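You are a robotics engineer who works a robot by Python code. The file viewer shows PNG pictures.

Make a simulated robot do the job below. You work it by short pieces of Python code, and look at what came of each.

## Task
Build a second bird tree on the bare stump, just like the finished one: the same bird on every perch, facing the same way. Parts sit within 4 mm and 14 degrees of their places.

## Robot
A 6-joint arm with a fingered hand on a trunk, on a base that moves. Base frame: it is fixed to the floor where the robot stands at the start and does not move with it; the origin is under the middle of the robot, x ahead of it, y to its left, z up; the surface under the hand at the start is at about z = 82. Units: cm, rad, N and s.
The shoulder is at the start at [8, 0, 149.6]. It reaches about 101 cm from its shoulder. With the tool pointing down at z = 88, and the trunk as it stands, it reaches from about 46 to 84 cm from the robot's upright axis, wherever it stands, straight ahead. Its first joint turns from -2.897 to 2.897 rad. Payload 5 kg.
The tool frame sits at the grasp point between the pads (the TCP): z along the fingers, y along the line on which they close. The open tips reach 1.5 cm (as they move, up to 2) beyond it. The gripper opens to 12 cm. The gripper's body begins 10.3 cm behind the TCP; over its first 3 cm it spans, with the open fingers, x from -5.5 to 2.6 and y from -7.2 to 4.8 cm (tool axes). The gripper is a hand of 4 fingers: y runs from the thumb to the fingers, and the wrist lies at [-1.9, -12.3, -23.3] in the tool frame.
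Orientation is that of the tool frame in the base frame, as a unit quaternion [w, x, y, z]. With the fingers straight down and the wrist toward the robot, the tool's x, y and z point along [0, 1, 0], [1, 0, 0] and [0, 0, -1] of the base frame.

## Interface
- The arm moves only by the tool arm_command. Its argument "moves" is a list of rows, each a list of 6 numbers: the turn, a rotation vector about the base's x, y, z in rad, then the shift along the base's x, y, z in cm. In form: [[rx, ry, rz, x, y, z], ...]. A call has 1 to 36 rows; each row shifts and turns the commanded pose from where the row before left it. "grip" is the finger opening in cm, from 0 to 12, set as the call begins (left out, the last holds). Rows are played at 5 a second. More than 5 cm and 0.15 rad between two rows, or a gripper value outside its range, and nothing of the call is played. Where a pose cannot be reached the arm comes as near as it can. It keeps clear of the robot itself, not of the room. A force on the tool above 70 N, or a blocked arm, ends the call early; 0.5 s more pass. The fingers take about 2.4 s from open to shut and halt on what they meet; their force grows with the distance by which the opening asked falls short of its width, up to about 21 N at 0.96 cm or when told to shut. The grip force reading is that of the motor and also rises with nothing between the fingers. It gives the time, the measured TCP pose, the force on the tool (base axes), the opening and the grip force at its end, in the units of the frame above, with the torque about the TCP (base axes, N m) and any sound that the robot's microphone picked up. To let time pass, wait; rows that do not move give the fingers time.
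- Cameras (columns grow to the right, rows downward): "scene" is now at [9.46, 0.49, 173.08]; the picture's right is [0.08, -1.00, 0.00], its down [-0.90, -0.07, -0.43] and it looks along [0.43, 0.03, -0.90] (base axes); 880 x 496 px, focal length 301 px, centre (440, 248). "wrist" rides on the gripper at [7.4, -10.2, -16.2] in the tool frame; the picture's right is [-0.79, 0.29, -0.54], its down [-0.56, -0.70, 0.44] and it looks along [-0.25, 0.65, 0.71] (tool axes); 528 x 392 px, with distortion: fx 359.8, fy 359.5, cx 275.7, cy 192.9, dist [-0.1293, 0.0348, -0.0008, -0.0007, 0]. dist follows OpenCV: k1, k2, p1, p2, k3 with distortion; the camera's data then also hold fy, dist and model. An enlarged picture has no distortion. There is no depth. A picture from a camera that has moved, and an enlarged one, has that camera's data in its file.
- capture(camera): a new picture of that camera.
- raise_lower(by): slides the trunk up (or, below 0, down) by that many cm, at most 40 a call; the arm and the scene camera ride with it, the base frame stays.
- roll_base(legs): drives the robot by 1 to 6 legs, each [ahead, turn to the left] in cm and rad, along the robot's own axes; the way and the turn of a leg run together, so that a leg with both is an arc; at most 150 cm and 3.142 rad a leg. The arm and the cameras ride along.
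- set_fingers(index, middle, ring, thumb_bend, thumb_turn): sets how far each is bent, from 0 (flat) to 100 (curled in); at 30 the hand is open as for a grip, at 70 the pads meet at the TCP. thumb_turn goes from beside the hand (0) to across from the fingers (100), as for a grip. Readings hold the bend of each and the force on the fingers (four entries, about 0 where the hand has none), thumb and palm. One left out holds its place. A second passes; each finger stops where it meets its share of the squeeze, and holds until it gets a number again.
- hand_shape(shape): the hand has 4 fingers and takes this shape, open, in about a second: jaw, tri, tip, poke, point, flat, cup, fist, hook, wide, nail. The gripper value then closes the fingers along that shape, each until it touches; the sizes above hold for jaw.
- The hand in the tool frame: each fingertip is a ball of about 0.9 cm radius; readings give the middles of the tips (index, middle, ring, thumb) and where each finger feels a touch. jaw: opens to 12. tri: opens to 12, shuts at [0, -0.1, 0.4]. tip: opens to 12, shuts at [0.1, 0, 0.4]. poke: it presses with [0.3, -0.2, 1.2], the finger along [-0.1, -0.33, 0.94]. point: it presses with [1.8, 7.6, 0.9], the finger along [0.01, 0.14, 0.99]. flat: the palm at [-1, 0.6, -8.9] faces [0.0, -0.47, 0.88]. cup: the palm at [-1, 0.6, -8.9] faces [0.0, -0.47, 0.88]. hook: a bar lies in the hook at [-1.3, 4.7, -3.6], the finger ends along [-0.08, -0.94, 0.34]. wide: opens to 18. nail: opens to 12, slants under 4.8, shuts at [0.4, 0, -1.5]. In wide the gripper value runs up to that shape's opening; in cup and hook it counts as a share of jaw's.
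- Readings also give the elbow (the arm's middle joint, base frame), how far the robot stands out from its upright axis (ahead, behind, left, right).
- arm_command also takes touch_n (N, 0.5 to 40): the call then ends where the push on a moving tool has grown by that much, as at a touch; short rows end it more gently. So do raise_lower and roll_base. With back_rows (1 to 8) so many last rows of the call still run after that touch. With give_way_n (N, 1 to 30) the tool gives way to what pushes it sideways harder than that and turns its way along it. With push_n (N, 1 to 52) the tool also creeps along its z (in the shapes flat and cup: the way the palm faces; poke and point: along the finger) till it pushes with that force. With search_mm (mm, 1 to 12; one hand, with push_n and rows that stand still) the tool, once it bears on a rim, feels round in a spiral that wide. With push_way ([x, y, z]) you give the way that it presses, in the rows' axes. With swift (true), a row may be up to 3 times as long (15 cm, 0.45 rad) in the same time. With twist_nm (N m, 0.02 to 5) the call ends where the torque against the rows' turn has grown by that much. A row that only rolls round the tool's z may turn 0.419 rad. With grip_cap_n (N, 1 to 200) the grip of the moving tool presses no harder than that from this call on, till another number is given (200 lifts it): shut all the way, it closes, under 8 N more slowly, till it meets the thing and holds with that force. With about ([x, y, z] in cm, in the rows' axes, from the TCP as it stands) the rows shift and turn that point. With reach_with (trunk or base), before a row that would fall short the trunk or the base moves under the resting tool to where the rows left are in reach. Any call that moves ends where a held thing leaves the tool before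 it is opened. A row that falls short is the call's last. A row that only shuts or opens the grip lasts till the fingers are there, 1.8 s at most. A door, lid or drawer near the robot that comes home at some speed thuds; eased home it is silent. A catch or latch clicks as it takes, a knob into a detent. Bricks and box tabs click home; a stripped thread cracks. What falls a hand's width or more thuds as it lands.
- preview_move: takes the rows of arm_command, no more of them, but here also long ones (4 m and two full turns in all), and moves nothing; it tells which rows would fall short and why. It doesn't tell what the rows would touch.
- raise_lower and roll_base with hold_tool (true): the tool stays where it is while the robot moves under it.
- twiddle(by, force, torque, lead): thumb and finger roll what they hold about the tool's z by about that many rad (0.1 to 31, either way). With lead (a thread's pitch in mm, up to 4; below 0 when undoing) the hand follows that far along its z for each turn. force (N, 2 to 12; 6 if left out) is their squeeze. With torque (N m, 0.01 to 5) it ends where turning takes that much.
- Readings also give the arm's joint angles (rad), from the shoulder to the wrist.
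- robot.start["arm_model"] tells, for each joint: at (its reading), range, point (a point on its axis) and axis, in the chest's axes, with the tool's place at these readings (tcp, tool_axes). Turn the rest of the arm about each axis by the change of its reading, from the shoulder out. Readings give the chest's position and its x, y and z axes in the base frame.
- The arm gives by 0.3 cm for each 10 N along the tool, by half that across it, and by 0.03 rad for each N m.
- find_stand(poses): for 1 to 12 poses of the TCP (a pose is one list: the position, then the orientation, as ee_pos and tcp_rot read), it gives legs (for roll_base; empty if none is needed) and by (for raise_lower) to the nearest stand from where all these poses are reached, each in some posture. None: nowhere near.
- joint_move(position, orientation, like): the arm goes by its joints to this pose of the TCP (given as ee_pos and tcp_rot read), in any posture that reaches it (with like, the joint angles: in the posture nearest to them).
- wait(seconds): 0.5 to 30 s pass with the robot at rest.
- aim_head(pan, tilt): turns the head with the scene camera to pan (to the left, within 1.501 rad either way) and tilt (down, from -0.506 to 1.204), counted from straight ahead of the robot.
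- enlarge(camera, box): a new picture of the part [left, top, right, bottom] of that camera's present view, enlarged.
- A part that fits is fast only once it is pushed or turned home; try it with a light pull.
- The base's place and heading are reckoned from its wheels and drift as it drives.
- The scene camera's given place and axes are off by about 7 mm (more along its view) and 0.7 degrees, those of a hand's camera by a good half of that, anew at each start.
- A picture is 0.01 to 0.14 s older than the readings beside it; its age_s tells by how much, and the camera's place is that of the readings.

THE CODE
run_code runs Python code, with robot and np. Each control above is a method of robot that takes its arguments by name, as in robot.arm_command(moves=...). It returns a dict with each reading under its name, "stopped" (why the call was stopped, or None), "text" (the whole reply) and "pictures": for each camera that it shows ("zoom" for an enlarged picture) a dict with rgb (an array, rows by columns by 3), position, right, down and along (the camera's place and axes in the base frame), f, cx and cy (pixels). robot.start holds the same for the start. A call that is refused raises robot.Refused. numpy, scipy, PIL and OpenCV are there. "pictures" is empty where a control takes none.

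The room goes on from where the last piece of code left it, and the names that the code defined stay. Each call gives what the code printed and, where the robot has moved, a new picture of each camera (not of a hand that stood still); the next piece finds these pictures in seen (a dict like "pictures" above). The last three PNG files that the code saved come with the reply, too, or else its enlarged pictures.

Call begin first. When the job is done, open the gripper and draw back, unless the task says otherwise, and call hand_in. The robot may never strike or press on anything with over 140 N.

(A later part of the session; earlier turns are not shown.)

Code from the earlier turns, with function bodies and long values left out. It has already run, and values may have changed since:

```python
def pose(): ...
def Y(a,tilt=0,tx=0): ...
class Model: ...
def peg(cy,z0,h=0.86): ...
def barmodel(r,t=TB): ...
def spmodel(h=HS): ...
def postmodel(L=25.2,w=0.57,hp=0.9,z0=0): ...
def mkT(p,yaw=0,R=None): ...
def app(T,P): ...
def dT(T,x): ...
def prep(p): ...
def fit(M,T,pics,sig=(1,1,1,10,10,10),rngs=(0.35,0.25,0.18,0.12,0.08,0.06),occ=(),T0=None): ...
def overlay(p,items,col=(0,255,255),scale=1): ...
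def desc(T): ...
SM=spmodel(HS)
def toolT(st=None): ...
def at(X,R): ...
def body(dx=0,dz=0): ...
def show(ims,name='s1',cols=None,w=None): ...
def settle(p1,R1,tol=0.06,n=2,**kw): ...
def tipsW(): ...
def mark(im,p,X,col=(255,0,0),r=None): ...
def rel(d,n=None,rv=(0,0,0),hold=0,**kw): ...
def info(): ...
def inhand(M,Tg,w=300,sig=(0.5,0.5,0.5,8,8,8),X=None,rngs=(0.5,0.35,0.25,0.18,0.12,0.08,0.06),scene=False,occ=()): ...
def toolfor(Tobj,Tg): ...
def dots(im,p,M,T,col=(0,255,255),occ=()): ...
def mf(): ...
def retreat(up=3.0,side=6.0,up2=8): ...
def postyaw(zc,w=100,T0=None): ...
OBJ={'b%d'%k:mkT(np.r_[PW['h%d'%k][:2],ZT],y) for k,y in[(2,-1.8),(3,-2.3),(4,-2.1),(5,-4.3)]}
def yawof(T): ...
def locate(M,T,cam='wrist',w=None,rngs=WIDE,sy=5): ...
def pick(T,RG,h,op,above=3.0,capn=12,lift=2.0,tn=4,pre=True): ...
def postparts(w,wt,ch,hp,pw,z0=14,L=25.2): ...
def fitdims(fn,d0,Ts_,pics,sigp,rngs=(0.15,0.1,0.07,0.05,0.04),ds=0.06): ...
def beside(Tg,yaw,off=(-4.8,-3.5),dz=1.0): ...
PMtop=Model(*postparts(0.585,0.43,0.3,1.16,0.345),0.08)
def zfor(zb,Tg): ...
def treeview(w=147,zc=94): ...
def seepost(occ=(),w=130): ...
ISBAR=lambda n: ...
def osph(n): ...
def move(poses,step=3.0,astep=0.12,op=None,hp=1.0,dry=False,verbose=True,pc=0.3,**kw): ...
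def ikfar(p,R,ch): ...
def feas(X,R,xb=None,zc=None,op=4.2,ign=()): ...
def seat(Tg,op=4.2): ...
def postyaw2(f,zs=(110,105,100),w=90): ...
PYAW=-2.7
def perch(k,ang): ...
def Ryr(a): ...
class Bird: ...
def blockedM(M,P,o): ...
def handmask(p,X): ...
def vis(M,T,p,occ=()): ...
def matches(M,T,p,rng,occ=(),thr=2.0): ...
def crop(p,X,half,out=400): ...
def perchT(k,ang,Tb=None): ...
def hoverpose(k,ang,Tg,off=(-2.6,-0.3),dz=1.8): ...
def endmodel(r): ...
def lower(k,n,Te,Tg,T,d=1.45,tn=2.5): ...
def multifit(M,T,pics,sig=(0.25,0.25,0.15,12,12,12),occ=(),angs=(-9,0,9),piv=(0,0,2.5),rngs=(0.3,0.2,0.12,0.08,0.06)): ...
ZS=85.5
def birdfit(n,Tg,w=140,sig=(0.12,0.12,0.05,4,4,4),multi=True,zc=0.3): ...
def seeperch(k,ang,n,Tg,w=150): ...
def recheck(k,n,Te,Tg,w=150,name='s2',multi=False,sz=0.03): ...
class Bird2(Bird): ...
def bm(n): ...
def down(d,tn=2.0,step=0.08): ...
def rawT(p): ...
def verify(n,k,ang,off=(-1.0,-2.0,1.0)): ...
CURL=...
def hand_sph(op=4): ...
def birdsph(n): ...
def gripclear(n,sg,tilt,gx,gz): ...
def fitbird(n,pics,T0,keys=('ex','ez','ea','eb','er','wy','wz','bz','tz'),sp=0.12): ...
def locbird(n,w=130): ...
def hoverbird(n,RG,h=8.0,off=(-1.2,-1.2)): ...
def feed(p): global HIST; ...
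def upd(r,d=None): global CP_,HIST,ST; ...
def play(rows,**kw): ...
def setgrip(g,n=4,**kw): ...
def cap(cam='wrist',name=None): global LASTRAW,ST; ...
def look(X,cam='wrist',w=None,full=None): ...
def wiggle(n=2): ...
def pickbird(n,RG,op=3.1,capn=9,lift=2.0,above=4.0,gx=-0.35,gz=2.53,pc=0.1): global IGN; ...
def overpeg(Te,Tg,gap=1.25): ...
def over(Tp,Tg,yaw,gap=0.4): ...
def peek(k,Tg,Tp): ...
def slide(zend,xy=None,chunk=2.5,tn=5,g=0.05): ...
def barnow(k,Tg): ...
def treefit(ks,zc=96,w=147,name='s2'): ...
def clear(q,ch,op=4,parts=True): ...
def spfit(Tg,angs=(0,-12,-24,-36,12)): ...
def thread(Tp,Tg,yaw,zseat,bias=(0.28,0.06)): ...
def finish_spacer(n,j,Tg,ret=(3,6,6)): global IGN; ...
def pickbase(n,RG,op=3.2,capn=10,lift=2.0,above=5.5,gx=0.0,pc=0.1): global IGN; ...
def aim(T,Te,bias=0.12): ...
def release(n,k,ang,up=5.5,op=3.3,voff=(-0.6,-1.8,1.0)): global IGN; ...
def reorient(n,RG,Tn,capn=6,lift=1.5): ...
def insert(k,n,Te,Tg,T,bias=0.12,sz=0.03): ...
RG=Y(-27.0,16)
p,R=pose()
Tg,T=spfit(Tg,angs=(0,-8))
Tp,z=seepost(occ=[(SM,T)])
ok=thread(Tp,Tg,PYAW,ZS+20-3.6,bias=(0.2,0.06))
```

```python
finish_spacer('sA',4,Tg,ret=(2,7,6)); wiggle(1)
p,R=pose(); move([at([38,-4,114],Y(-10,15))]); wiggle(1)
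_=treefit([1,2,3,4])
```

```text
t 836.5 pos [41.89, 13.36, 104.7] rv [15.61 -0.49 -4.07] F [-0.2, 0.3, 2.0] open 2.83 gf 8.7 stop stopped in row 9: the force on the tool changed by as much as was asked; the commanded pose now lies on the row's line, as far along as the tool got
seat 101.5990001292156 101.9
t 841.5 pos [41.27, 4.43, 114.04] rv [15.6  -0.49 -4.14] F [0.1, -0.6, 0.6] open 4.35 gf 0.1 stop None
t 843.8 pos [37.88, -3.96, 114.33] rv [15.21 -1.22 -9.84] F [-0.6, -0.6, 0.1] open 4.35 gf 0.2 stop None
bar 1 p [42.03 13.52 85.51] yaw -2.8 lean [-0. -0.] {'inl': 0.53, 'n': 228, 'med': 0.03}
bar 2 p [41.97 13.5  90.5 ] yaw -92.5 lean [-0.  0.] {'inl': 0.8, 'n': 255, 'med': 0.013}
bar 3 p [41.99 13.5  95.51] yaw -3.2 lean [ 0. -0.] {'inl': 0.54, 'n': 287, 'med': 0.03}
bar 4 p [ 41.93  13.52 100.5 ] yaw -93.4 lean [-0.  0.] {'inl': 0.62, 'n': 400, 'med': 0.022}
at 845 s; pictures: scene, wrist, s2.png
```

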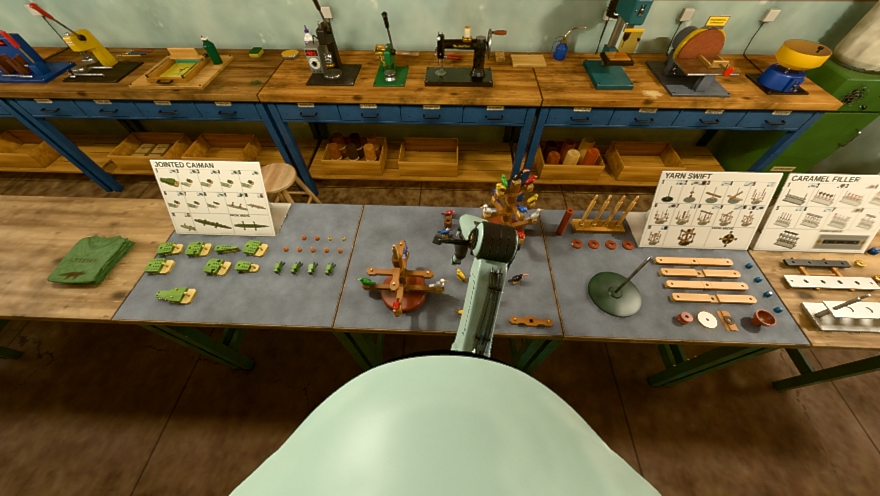

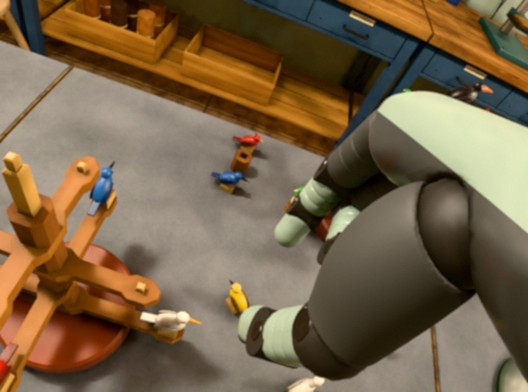

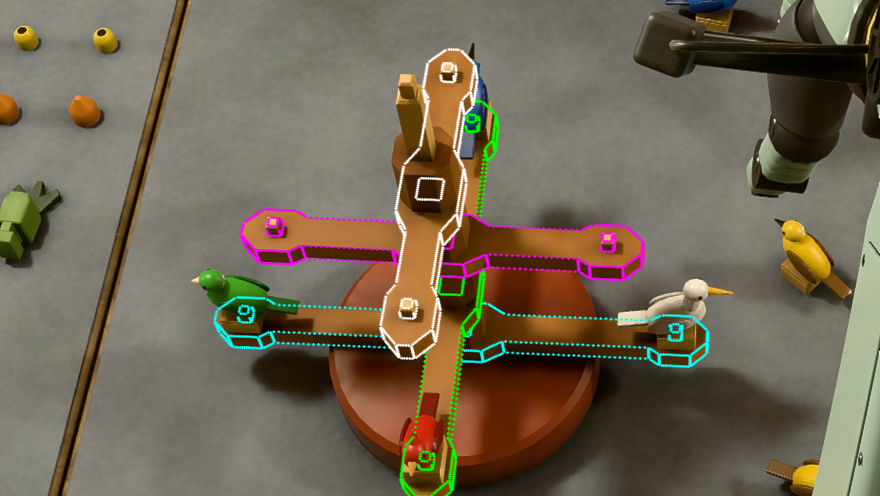

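```python
n='yB'
for t in (0,-5,-10,-15):
    RG=Y(yawof(OBJ[n])+90,t); print(t,feas(app(OBJ[n],np.array([-0.1,0,2.5])),RG,op=3.1,ign=(n,)),'|',feas(perchT(3,-90)[:3,3]+[0,0,2.5],Y(PYAW,t),op=3.1))
n2='wA'
for xb in (-19.5,-15,-10,-5):
  print(xb,[feas(OBJ[n2][:3,3]+[0,0,1.05],Y(yawof(OBJ[n2])-90,3),xb,zc,op=3.2,ign=(n2,)) for zc in (150,155.6,160)])
print(feas(perchT(3,90)[:3,3]+[0,0,1.05],Y(PYAW,3),op=3.2))
RG=Y(yawof(OBJ[n])+90,-10); setgrip(3.1,3)
a=hoverbird(n,RG,8.5); move([(a[0]+[0,-2,10],a[1]),a],step=2.5); wiggle(1); locbird(n)
```

```text
0 mg 0.97 j2 -0.11  | mg 0.74 j2 0.09 @b3 1.8
-5 mg 0.98 j2 -0.09  | mg 0.72 j2 0.09 @b3 1.8
-10 mg 0.99 j2 -0.06  | mg 0.70 j2 0.10 @b3 1.8
-15 mg 0.94 j2 -0.04  | mg 0.69 j2 0.11 hand_post 2.3 @b3 1.8
-19.5 ['mg 0.25 j2 0.62 @gB 1.9', 'no', 'no']
-15 ['mg 0.14 j2 0.45 @gB 1.9', 'mg 0.35 j2 0.53 @gB 1.9', 'no']
-10 ['mg 0.08 j2 0.29 @gB 1.9', 'mg 0.25 j2 0.34 @gB 1.9', 'mg 0.41 j2 0.42 @gB 1.9']
-5 ['mg 0.04 j2 0.16 @gB 1.9', 'mg 0.20 j2 0.19 @gB 1.9', 'mg 0.34 j2 0.24 @gB 1.9']
mg 0.77 j2 0.21 hand_post 1.7 @b3 1.0 @sA 2.8
t 849.1 pos [31.48, -7.68, 90.9] rv [ -9.59   2.7  -27.12] F [0.0, -0.8, 0.1] open 3.08 gf 0.0 stop None
{'ex': 1.11, 'ez': 4.03, 'ea': 0.72, 'eb': 0.62, 'er': 0.65, 'wy': 0.85, 'wz': 2.49, 'bz': 2.52, 'tz': 1.42}
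yB p [33.16 -7.37 81.96] yaw -117.1 lean [-0.  0.] {'inl': 0.91, 'n': 207, 'med': 0.006}
at 850 s; pictures: scene, wrist, s1.png
```

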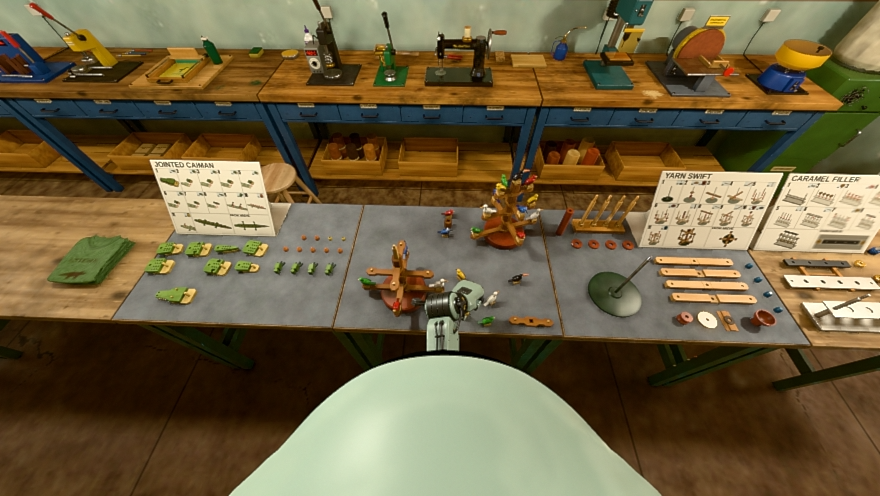

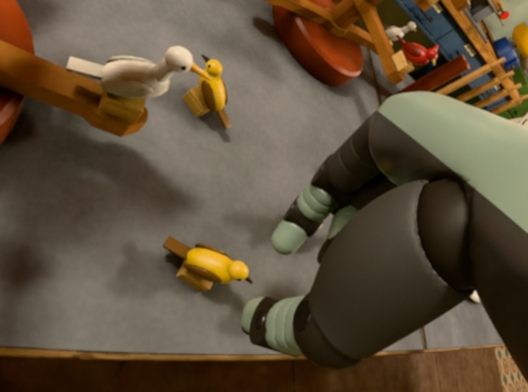

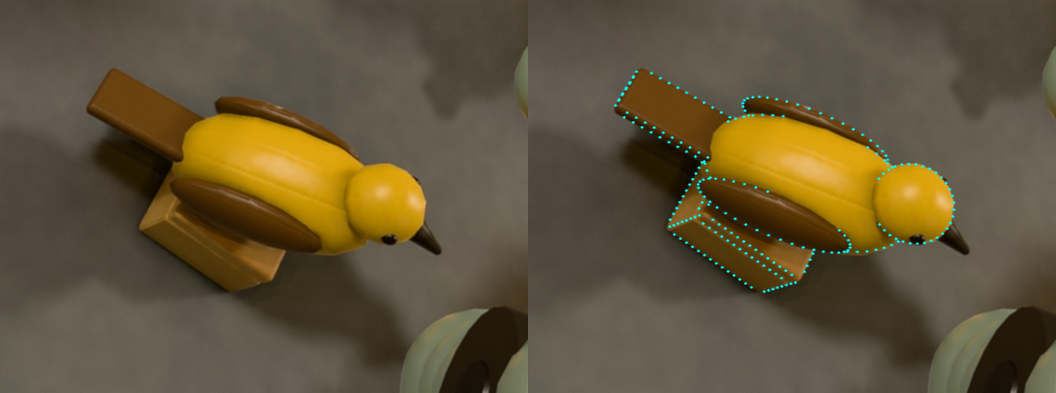

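```python
RG=Y(yawof(OBJ[n])+90,-10)
Tg=pickbird(n,RG,gx=-0.1,gz=2.5,capn=6); cap()
Tg,T,z=birdfit(n,Tg,sig=(0.2,0.2,0.05,6,6,6)); show([z['rgb'],overlay(z,[(bm(n),T)])],'s1')
```

```text
t 854.5 pos [33.272, -7.193, 84.844] rv [ -9.99   2.22 -27.12] F [-0.6, 0.4, 0.5] open 3.08 gf 0.1 stop None
   err [ 0.04  0.03 -0.01]
t 857.1 pos [33.298, -7.176, 84.841] rv [ -9.96   2.18 -27.1 ] F [-0.6, 0.1, -0.9] open 1.52 gf 5.6 stop None
  tips [[0.2, 1.67, 0.54], [0.1, -1.63, 0.26]] ff [5.3, 0.0, 0.0, 0.1, 5.1, 0.0] {'touch': [[0.09, 1.02, 0.45], None, None, [-0.13, -0.93, 0.27]]}
t 858.3 pos [33.269, -7.192, 86.86] rv [ -9.91   2.05 -27.02] F [-0.2, -0.4, -0.7] open 1.52 gf 6.3 stop None
  tips [[0.2, 1.67, 0.54], [0.1, -1.63, 0.26]] ff [5.3, 0.0, 0.1, 0.0, 5.2, 0.0] {'touch': [[-0.05, 0.99, 0.42], None, None, [-0.15, -0.95, 0.32]]}
held p [33.06 -7.43 84.02] yaw -116.0 lean [ 2.8 -1.6] {'inl': 0.83, 'n': 127, 'med': 0.009} Tg [ 0.21 -0.1   2.88]
at 858 s; pictures: scene, wrist, s1.png
```

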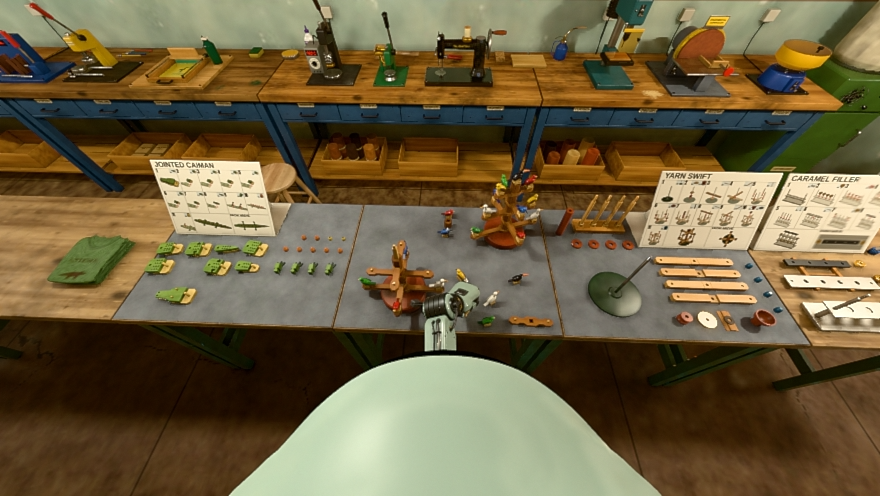

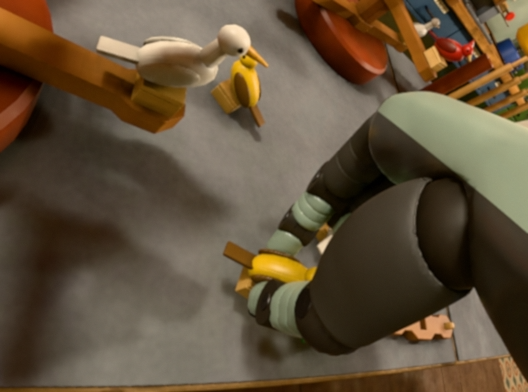

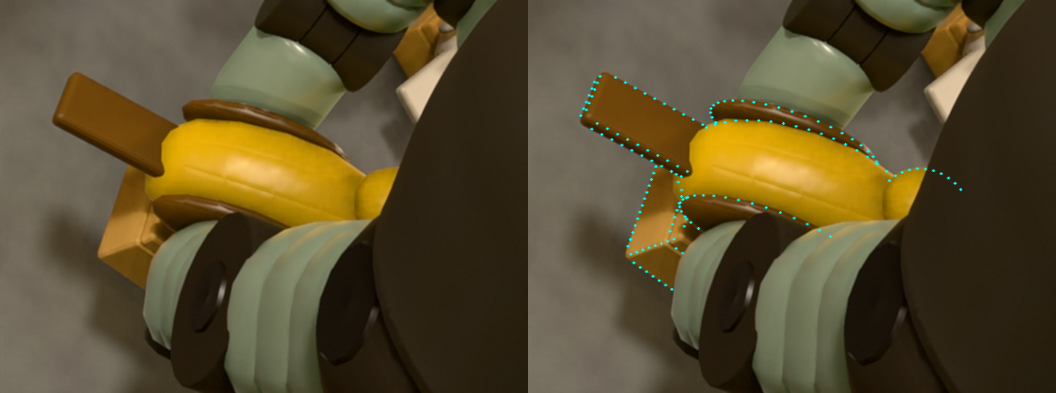

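```python
k,ang=3,-90
hp_=hoverpose(k,ang,Tg,off=(-3,-1),dz=1.9); p,R=pose(); zz=hp_[0][2]+1.5
move([(np.r_[p[:2],zz],R),(np.r_[hp_[0][:2],zz],hp_[1]),hp_],step=2.5); wiggle(2)
Tg,Te=seeperch(k,ang,n,Tg)
```

```text
t 861.3 pos [40.11, 1.96, 101.44] rv [-10.71  -2.76  -4.46] F [0.0, 0.3, 0.0] open 1.52 gf 5.5 stop None
held p [40.09  1.73 98.68] yaw -94.9 lean [-0.1  0.2] {'inl': 0.84, 'n': 134, 'med': 0.013} Tg [ 0.25 -0.1   2.87]
perch p [41.29  4.61 96.86] yaw -93.3 lean [0. 0.] {'inl': 0.59, 'n': 190, 'med': 0.016} vs p [41.35  4.62 96.88] yaw -93.3 lean [ 0. -0.]
   free p [41.65  4.31 96.28] yaw -94.7 lean [-1.4  2.1] {'inl': 0.79, 'n': 258, 'med': 0.01}
at 863 s; pictures: scene, wrist, s1.png
```

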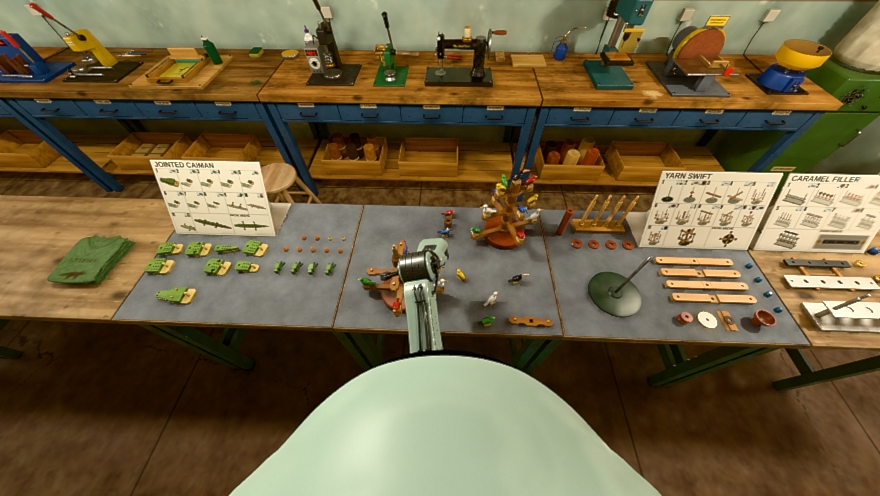

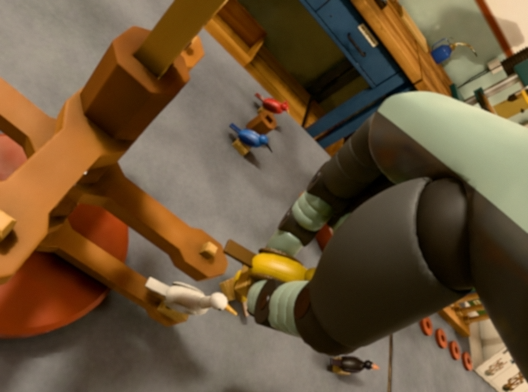

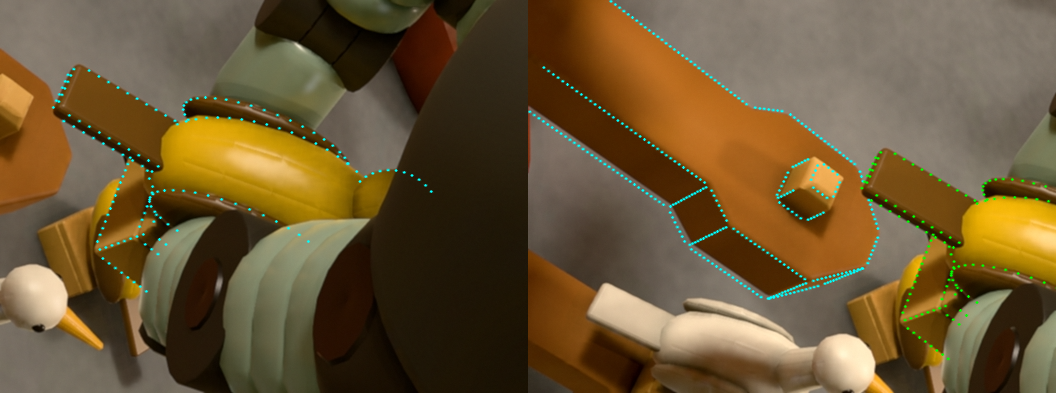

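```python
tp=overpeg(Te,Tg,gap=1.3); wiggle(1); Tg,Te,T=recheck(k,n,Te,Tg)
```

```text
held p [41.27  4.71 98.31] yaw -93.0 lean [-0.3 -0.4] {'inl': 0.87, 'n': 132, 'med': 0.007} Tg [ 0.26 -0.12  2.86]
perch p [41.36  4.56 96.85] yaw -92.1 lean [0. 0.] {'inl': 0.63, 'n': 109, 'med': 0.02} | bird-perch [-0.08  0.15  1.45]
at 866 s; pictures: scene, wrist, s2.png
```

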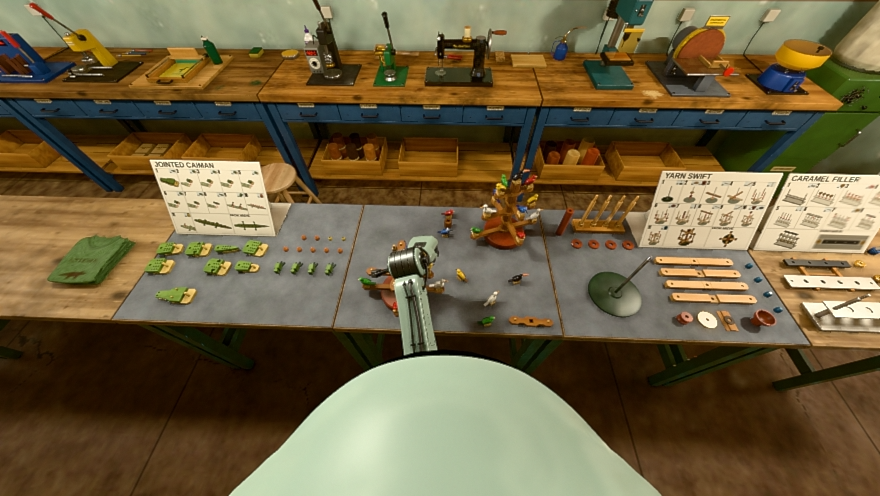

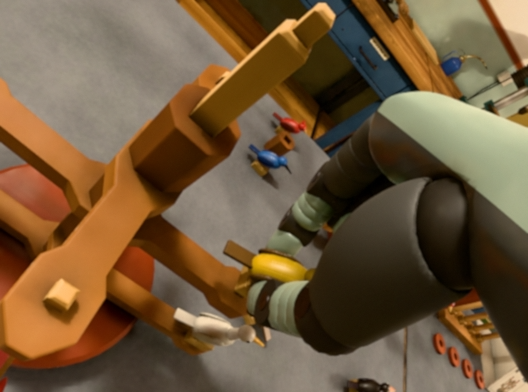

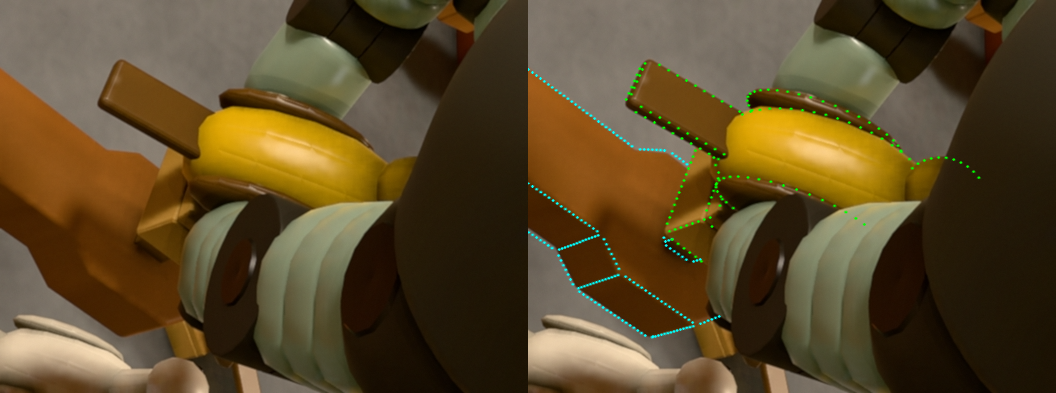

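```python
ok,Tg,Te,T=insert(k,n,Te,Tg,T,bias=0.06); print(ok)
```

```text
shift [ 0.05 -0.11]
t 870.1 pos [41.286, 4.856, 100.168] rv [-10.06  -3.08  -3.08] F [0.2, 0.1, -0.5] open 1.34 gf 6.3 stop None
  went 1.0 [-0.35  0.3  -0.13]
held p [41.33  4.59 97.29] yaw -91.7 lean [-1.2 -0.2] {'inl': 0.89, 'n': 133, 'med': 0.01} Tg [ 0.25 -0.13  2.86]
perch p [41.43  4.49 96.85] yaw -91.9 lean [0. 0.] {'inl': 0.55, 'n': 81, 'med': 0.014} | bird-perch [-0.09  0.11  0.44]
perch moved 0.1
t 871.5 pos [41.31, 4.837, 99.848] rv [-10.06  -3.08  -3.08] F [-0.6, -0.6, 0.2] open 1.35 gf 6.2 stop None
  went 0.31 [ 0.45 -0.21 -0.39]
held p [41.34  4.61 96.97] yaw -94.1 lean [-1.8 -0.2] {'inl': 0.88, 'n': 135, 'med': 0.008} Tg [ 0.26 -0.12  2.85]
perch p [41.4   4.52 96.85] yaw -92.1 lean [0. 0.] {'inl': 0.52, 'n': 75, 'med': 0.013} | bird-perch [-0.06  0.09  0.12]
perch moved 0.06
True
at 872 s; pictures: scene, wrist, s1.png
```

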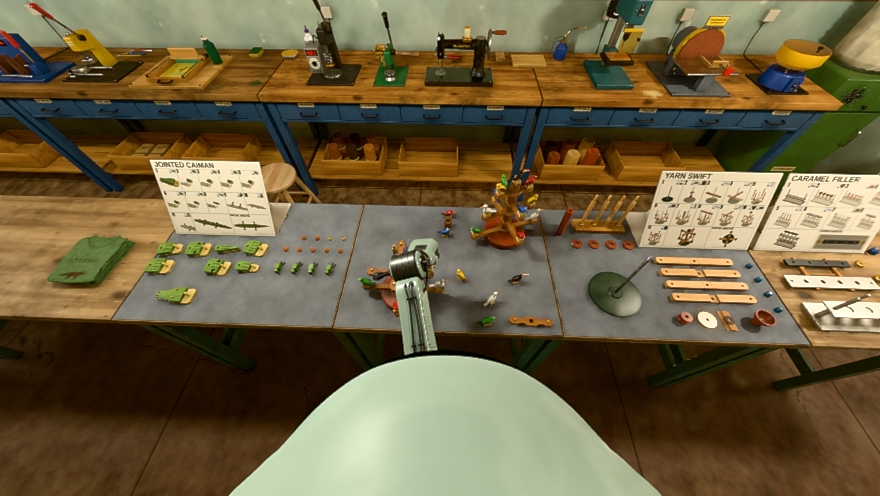

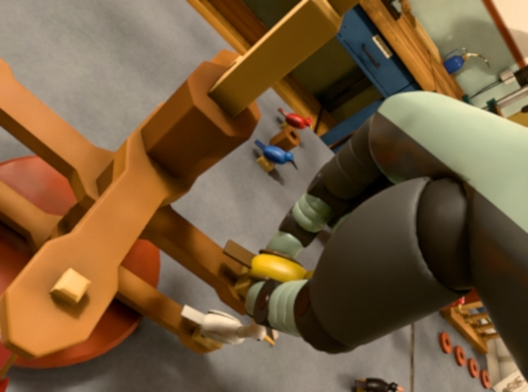

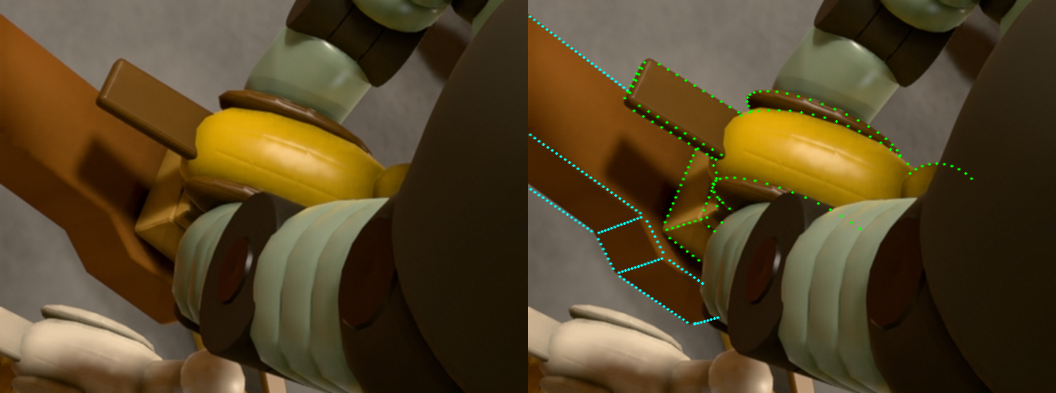

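```python
release(n,k,ang,up=5.5,voff=(-2.0,-1.0,0.5))
```

```text
perch p [41.3   4.46 96.88] yaw -92.4 lean [-0.  0.] {'inl': 0.46, 'n': 98, 'med': 0.03}
bird  p [41.3   4.45 96.88] yaw -93.9 lean [ 0.2 -0.1] {'inl': 0.89, 'n': 208, 'med': 0.009} | bird-perch [ 0.01 -0.    0.  ]
at 877 s; pictures: scene, wrist, s2.png
```

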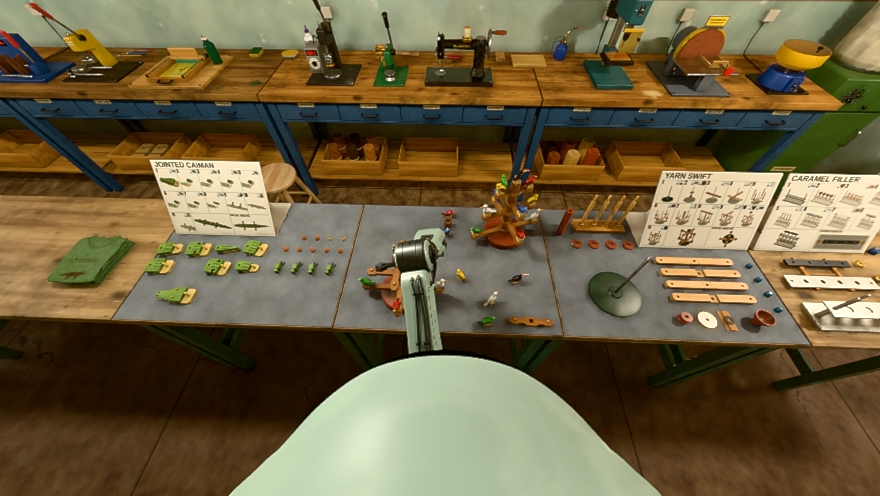

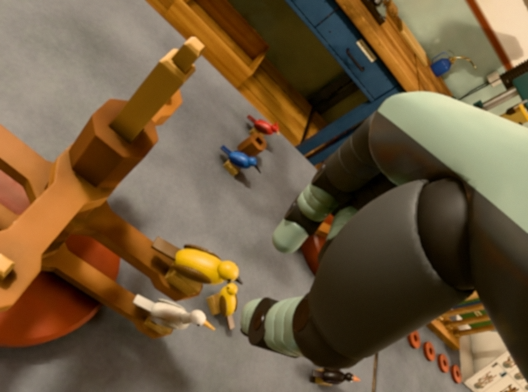

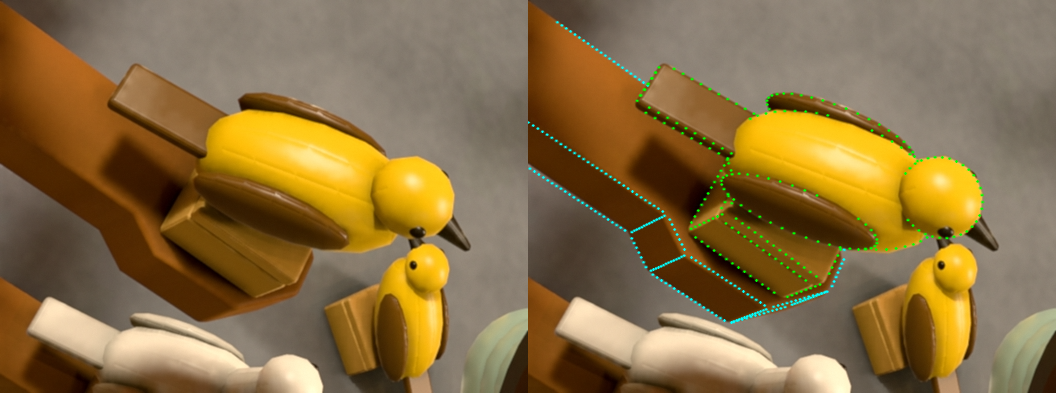

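```python
print(CURL)
n='wA'
def gc(n,RG,G,op=2.0):
    p,R=at(G,RG); H=hand_sph(op); H=np.c_[H[:,:3]@R.T+p,H[:,3]]; O=osph(n)
    D=np.linalg.norm(H[:,None,:3]-O[None,:,:3],axis=2)-H[:,None,3]-O[None,:,3]
    return 'curl %.2f'%D[-len(CURL):].min()
for t in (-10,-5,0,3,8):
    print(t,gc(n,Y(yawof(OBJ[n])-90,t),app(OBJ[n],np.array([0,0,1.05]))),gc('gB',Y(yawof(OBJ['gB'])-90,t),app(OBJ['gB'],np.array([0,0,1.05]))))
RG=Y(yawof(OBJ[n])-90,3); a=hoverbird(n,RG,9)
p,R=pose()
PA=[(p+[0,-6,3],R),at([42,-12,106],Y(-50,3)),at([42,-15,100],Y(-100,3)),a]
move(PA,dry=True)
```

```text
[[-1.15  3.3  -3.3   0.95]
 [-1.15  2.3  -3.4   0.94]
 [-1.15  1.3  -3.5   0.93]
 [-1.15  0.3  -3.6   0.92]
 [-1.15  0.3  -3.6   0.9 ]
 [-1.12 -0.05 -4.6   0.9 ]
 [-1.1  -0.4  -5.6   0.9 ]
 [-3.4   2.7  -4.    0.95]
 [-3.4   1.77 -4.2   0.94]
 [-3.4   0.83 -4.4   0.93]
 [-3.4  -0.1  -4.6   0.92]
 [-1.15  3.3  -3.3   1.  ]
 [-1.17  3.37 -5.2   1.  ]
 [-1.18  3.43 -7.1   1.  ]
 [-1.2   3.5  -9.    1.  ]
 [-3.4   2.7  -4.    1.  ]
 [-3.43  2.97 -5.67  1.  ]
 [-3.47  3.23 -7.33  1.  ]
 [-3.5   3.5  -9.    1.  ]]
-10 curl -0.15 curl 0.19
-5 curl 0.20 curl 0.46
0 curl 0.55 curl 0.65
3 curl 0.70 curl 0.70
8 curl 0.80 curl 0.80
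PLAN True {'@wA': 3.0} 0.0 [ 0.1   0.59  0.    0.81 -0.47 -1.85  2.39] every row is in reach
at 877 s; pictures: scene, wrist
```

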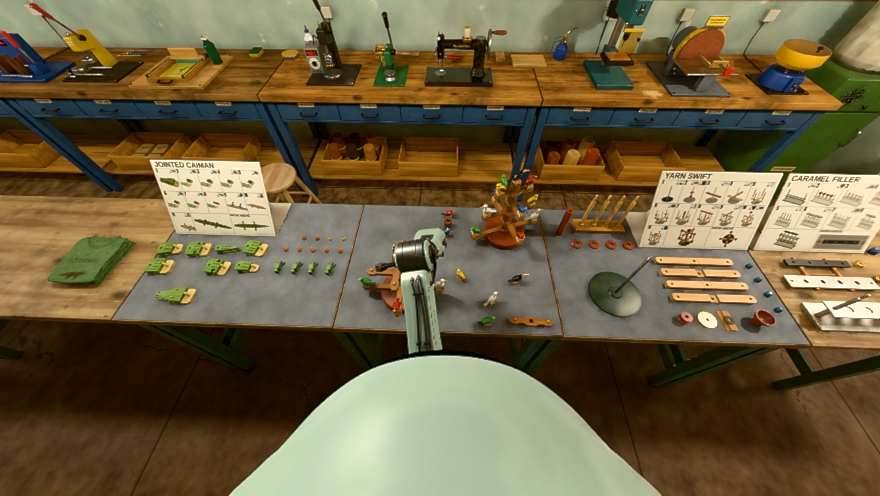

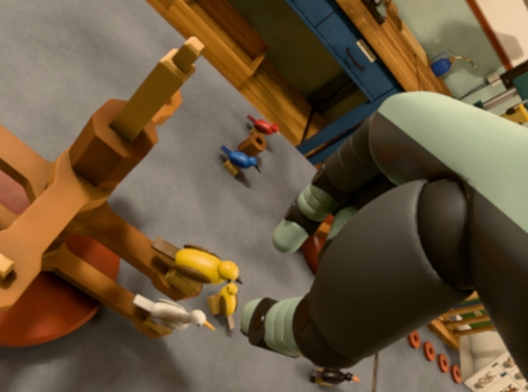

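```python
move(PA[:2]); body(dx=4.5)
move(PA[2:]); wiggle(1); locbird(n); print(feas(OBJ[n][:3,3]+[0,0,1.05],Y(yawof(OBJ[n])-90,3),op=3.2,ign=(n,)))
```

```text
t 879.9 pos [42.07, -12.01, 106.35] rv [  2.76  -1.26 -50.22] F [0.4, -0.4, 0.3] open 3.05 gf 0.0 stop None
t 881.4 pos [46.56, -11.91, 106.5] rv [  2.76  -1.26 -49.96] F [-0.3, -0.8, -0.7] open 3.05 gf 0.0 stop None
  base [-14.96, -0.21, 0.003] [-15.15, -0.13, 155.6]
t 884.7 pos [38.89, -16.01, 91.28] rv [   0.86   -4.06 -143.6 ] F [0.0, 1.0, 0.1] open 3.05 gf 0.1 stop None
{'ex': 1.1, 'ez': 5.21, 'ea': 0.72, 'eb': 0.63, 'er': 0.67, 'wy': 0.87, 'wz': 2.53, 'bz': 2.47, 'tz': 1.45}
wA p [ 38.51 -17.74  81.96] yaw -53.9 lean [ 0. -0.] {'inl': 0.93, 'n': 224, 'med': 0.012}
mg 0.35 j2 0.52 @gB 1.7
at 886 s; pictures: scene, wrist, s1.png
```

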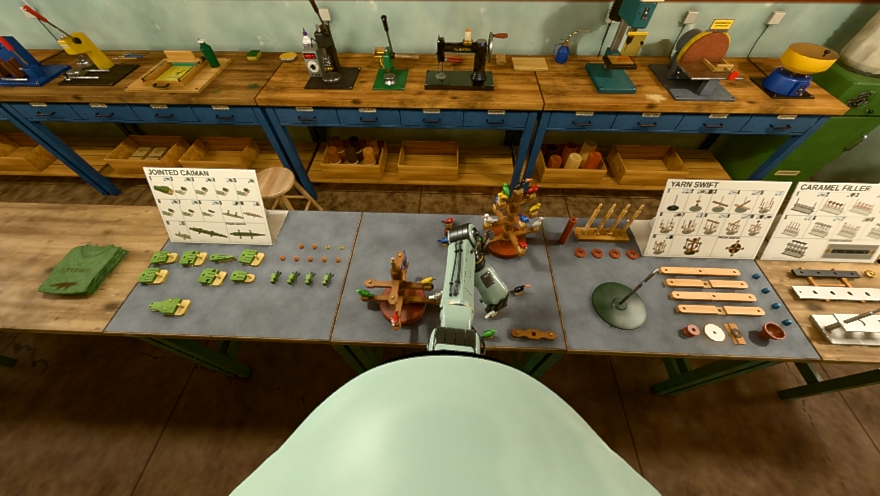

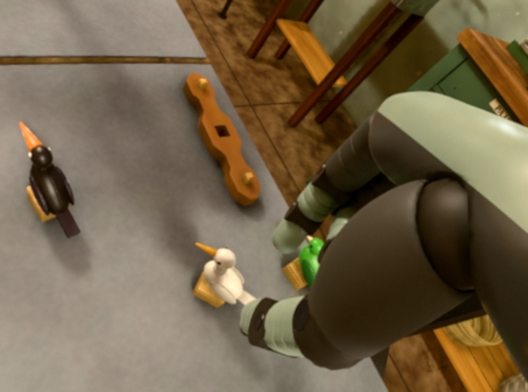

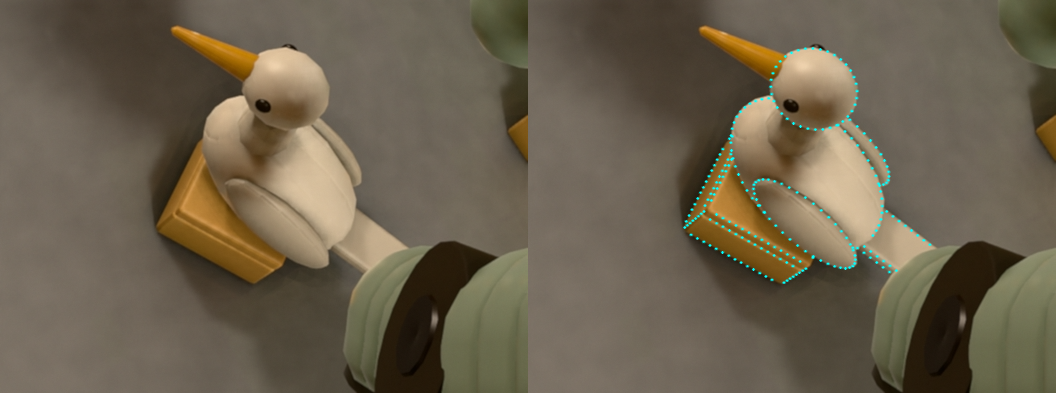

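```python
RG=Y(yawof(OBJ[n])-90,3)
Tg=pickbase(n,RG,above=6.0); cap()
Tg,T,z=birdfit(n,Tg,sig=(0.2,0.2,0.05,6,6,6)); show([z['rgb'],overlay(z,[(bm(n),T)])],'s1')
```

```text
t 892.4 pos [38.455, -17.659, 83.607] rv [   1.3    -4.1  -143.97] F [-0.4, 0.8, 0.9] open 3.24 gf 0.1 stop stopped in row 7: the force on the tool changed by as much as was asked; the commanded pose now lies on the row's line, as far along as the tool got
   err [-0.04  0.07  0.2 ]
t 894.9 pos [38.473, -17.662, 83.602] rv [   1.37   -4.09 -143.94] F [0.4, 0.2, 0.5] open 1.58 gf 10.1 stop None
  tips [[0.19, 1.52, 0.48], [0.03, -1.83, 0.36]] ff [9.6, 0.0, 0.0, 0.1, 9.2, 0.0] {'touch': [[0.31, 0.82, 0.52], None, None, [-0.02, -1.03, 0.29]]}
t 896.1 pos [38.459, -17.658, 85.591] rv [   0.86   -3.85 -143.86] F [0.9, 0.5, -0.8] open 1.58 gf 10.2 stop None
  tips [[0.19, 1.52, 0.48], [0.03, -1.83, 0.36]] ff [9.1, 0.0, 0.0, 0.0, 9.2, 0.1] {'touch': [[0.08, 0.9, 0.51], None, None, [0.03, -1.08, 0.3]]}
held p [ 38.6  -17.57  83.96] yaw -51.2 lean [-2.  -1.6] {'inl': 0.81, 'n': 141, 'med': 0.01} Tg [-0.05 -0.18  1.64]
at 896 s; pictures: scene, wrist, s1.png
```

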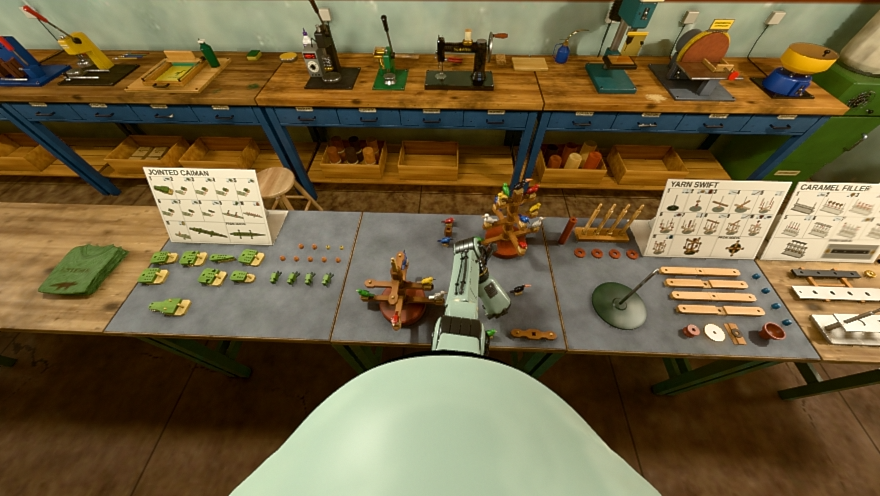

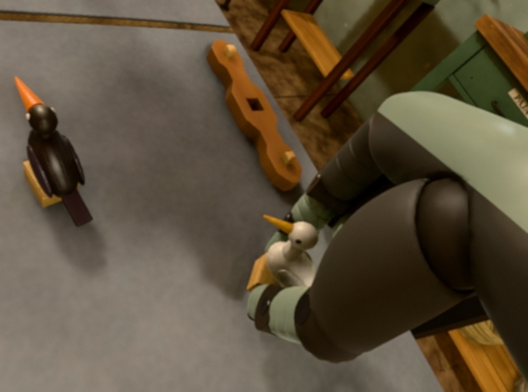

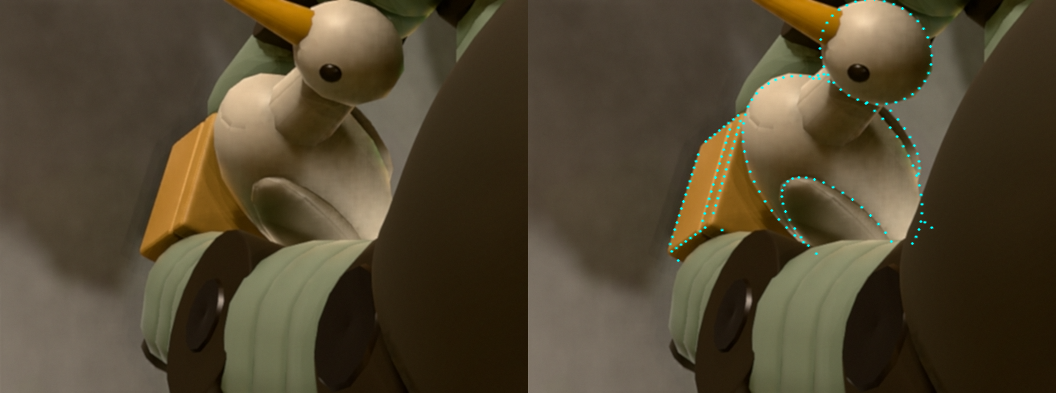

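```python
k,ang=3,90
p,R=pose(); move([(p+[0,0,8],R),at([44,-14,103],Y(-100,3)),at([44,-10,112],Y(-50,3))])
body(dx=-4.5)
hp_=hoverpose(k,ang,Tg,off=(-0.5,-2.4),dz=1.8)
PA=[at([40,0,118],Y(-15,3)),(np.r_[hp_[0][:2]+[0,2],118],hp_[1]),(hp_[0]+[0,2,3],hp_[1]),hp_]
move(PA,dry=True,hp=0.8)
```

```text
t 900.2 pos [43.92, -10.02, 112.26] rv [  2.68  -1.51 -49.96] F [-0.2, -1.1, -0.3] open 1.58 gf 9.7 stop None
t 901.5 pos [38.95, -9.91, 112.71] rv [  2.84  -1.67 -50.11] F [0.1, 0.3, 0.9] open 1.53 gf 9.7 stop None
  base [-19.62, -0.11, 0.001] [-20.06, -0.1, 155.61]
PLAN True {'hand_post': 1.5, '@b3': 1.3, '@sA': 2.3} 0.0 [-0.49  0.15  0.    1.73 -0.34 -1.28  0.61] every row is in reach
at 902 s; pictures: scene, wrist
```

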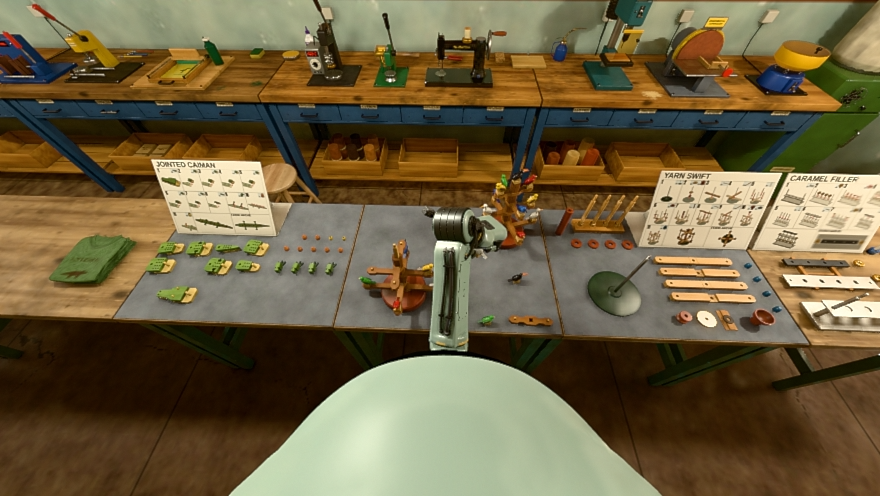

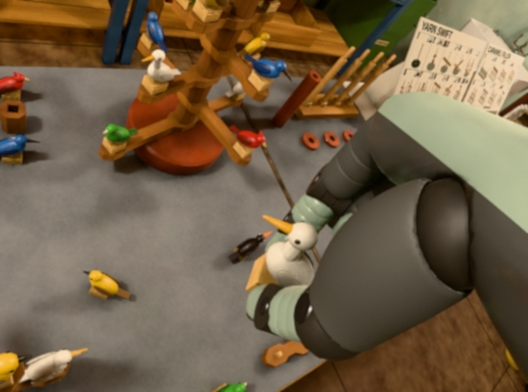

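```python
move(PA[:3],hp=0.8); move(PA[3],step=1,hp=0.8,touch_n=4); wiggle(2)
Tg,Te=seeperch(k,ang,n,Tg)
```

```text
t 906.0 pos [40.72, 24.36, 103.02] rv [ 3.08 -2.6  -5.92] F [0.6, -1.0, 0.2] open 1.52 gf 9.8 stop None
t 907.8 pos [39.884, 22.374, 100.342] rv [ 3.16 -2.67 -6.  ] F [0.3, -0.1, -0.1] open 1.52 gf 10.0 stop None
held p [39.71 22.47 98.79] yaw 85.9 lean [-0.3 -0.3] {'inl': 0.84, 'n': 147, 'med': 0.011} Tg [-0.01 -0.2   1.64]
perch p [42.34 22.73 96.88] yaw 85.6 lean [-0.  0.] {'inl': 0.66, 'n': 117, 'med': 0.018} vs p [42.39 22.68 96.88] yaw 86.7 lean [0. 0.]
   free p [42.72 22.55 96.27] yaw 85.7 lean [-2.5  0.5] {'inl': 0.78, 'n': 136, 'med': 0.01}
at 910 s; pictures: scene, wrist, s1.png
```

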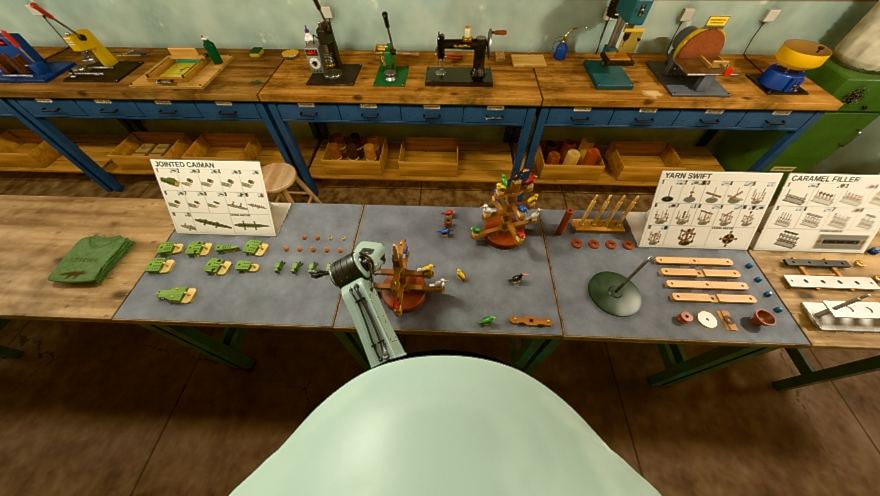

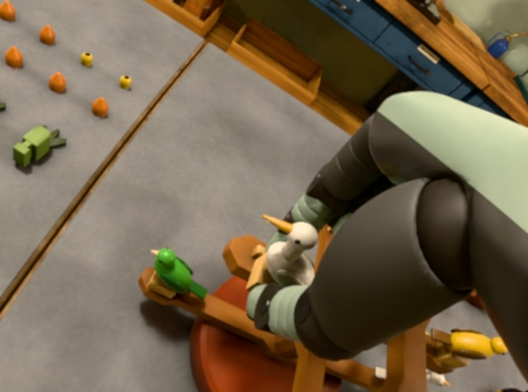

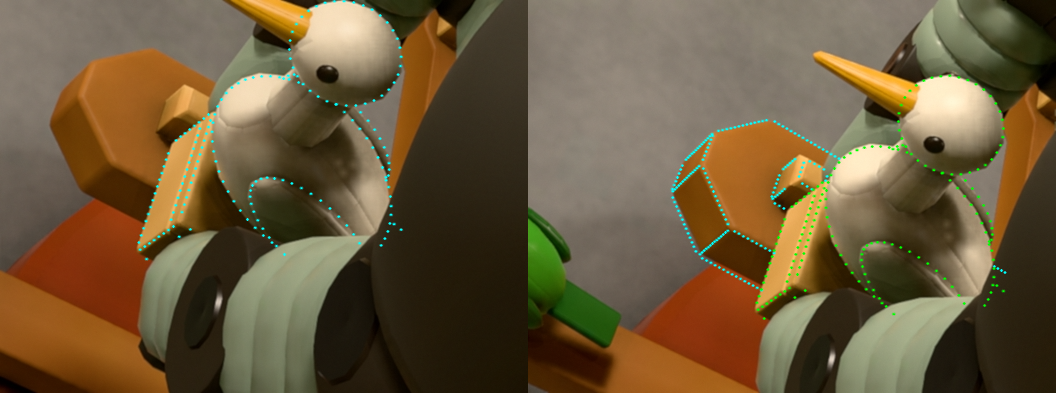

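```python
tp=overpeg(Te,Tg,gap=1.3); wiggle(1); Tg,Te,T=recheck(k,n,Te,Tg)
```

```text
held p [42.31 22.76 98.16] yaw 85.8 lean [0.1 0.3] {'inl': 0.87, 'n': 149, 'med': 0.01} Tg [-0.   -0.22  1.63]
perch p [42.37 22.79 96.87] yaw 85.8 lean [-0.  0.] {'inl': 0.71, 'n': 95, 'med': 0.015} | bird-perch [-0.06 -0.03  1.29]
at 913 s; pictures: scene, wrist, s2.png
```

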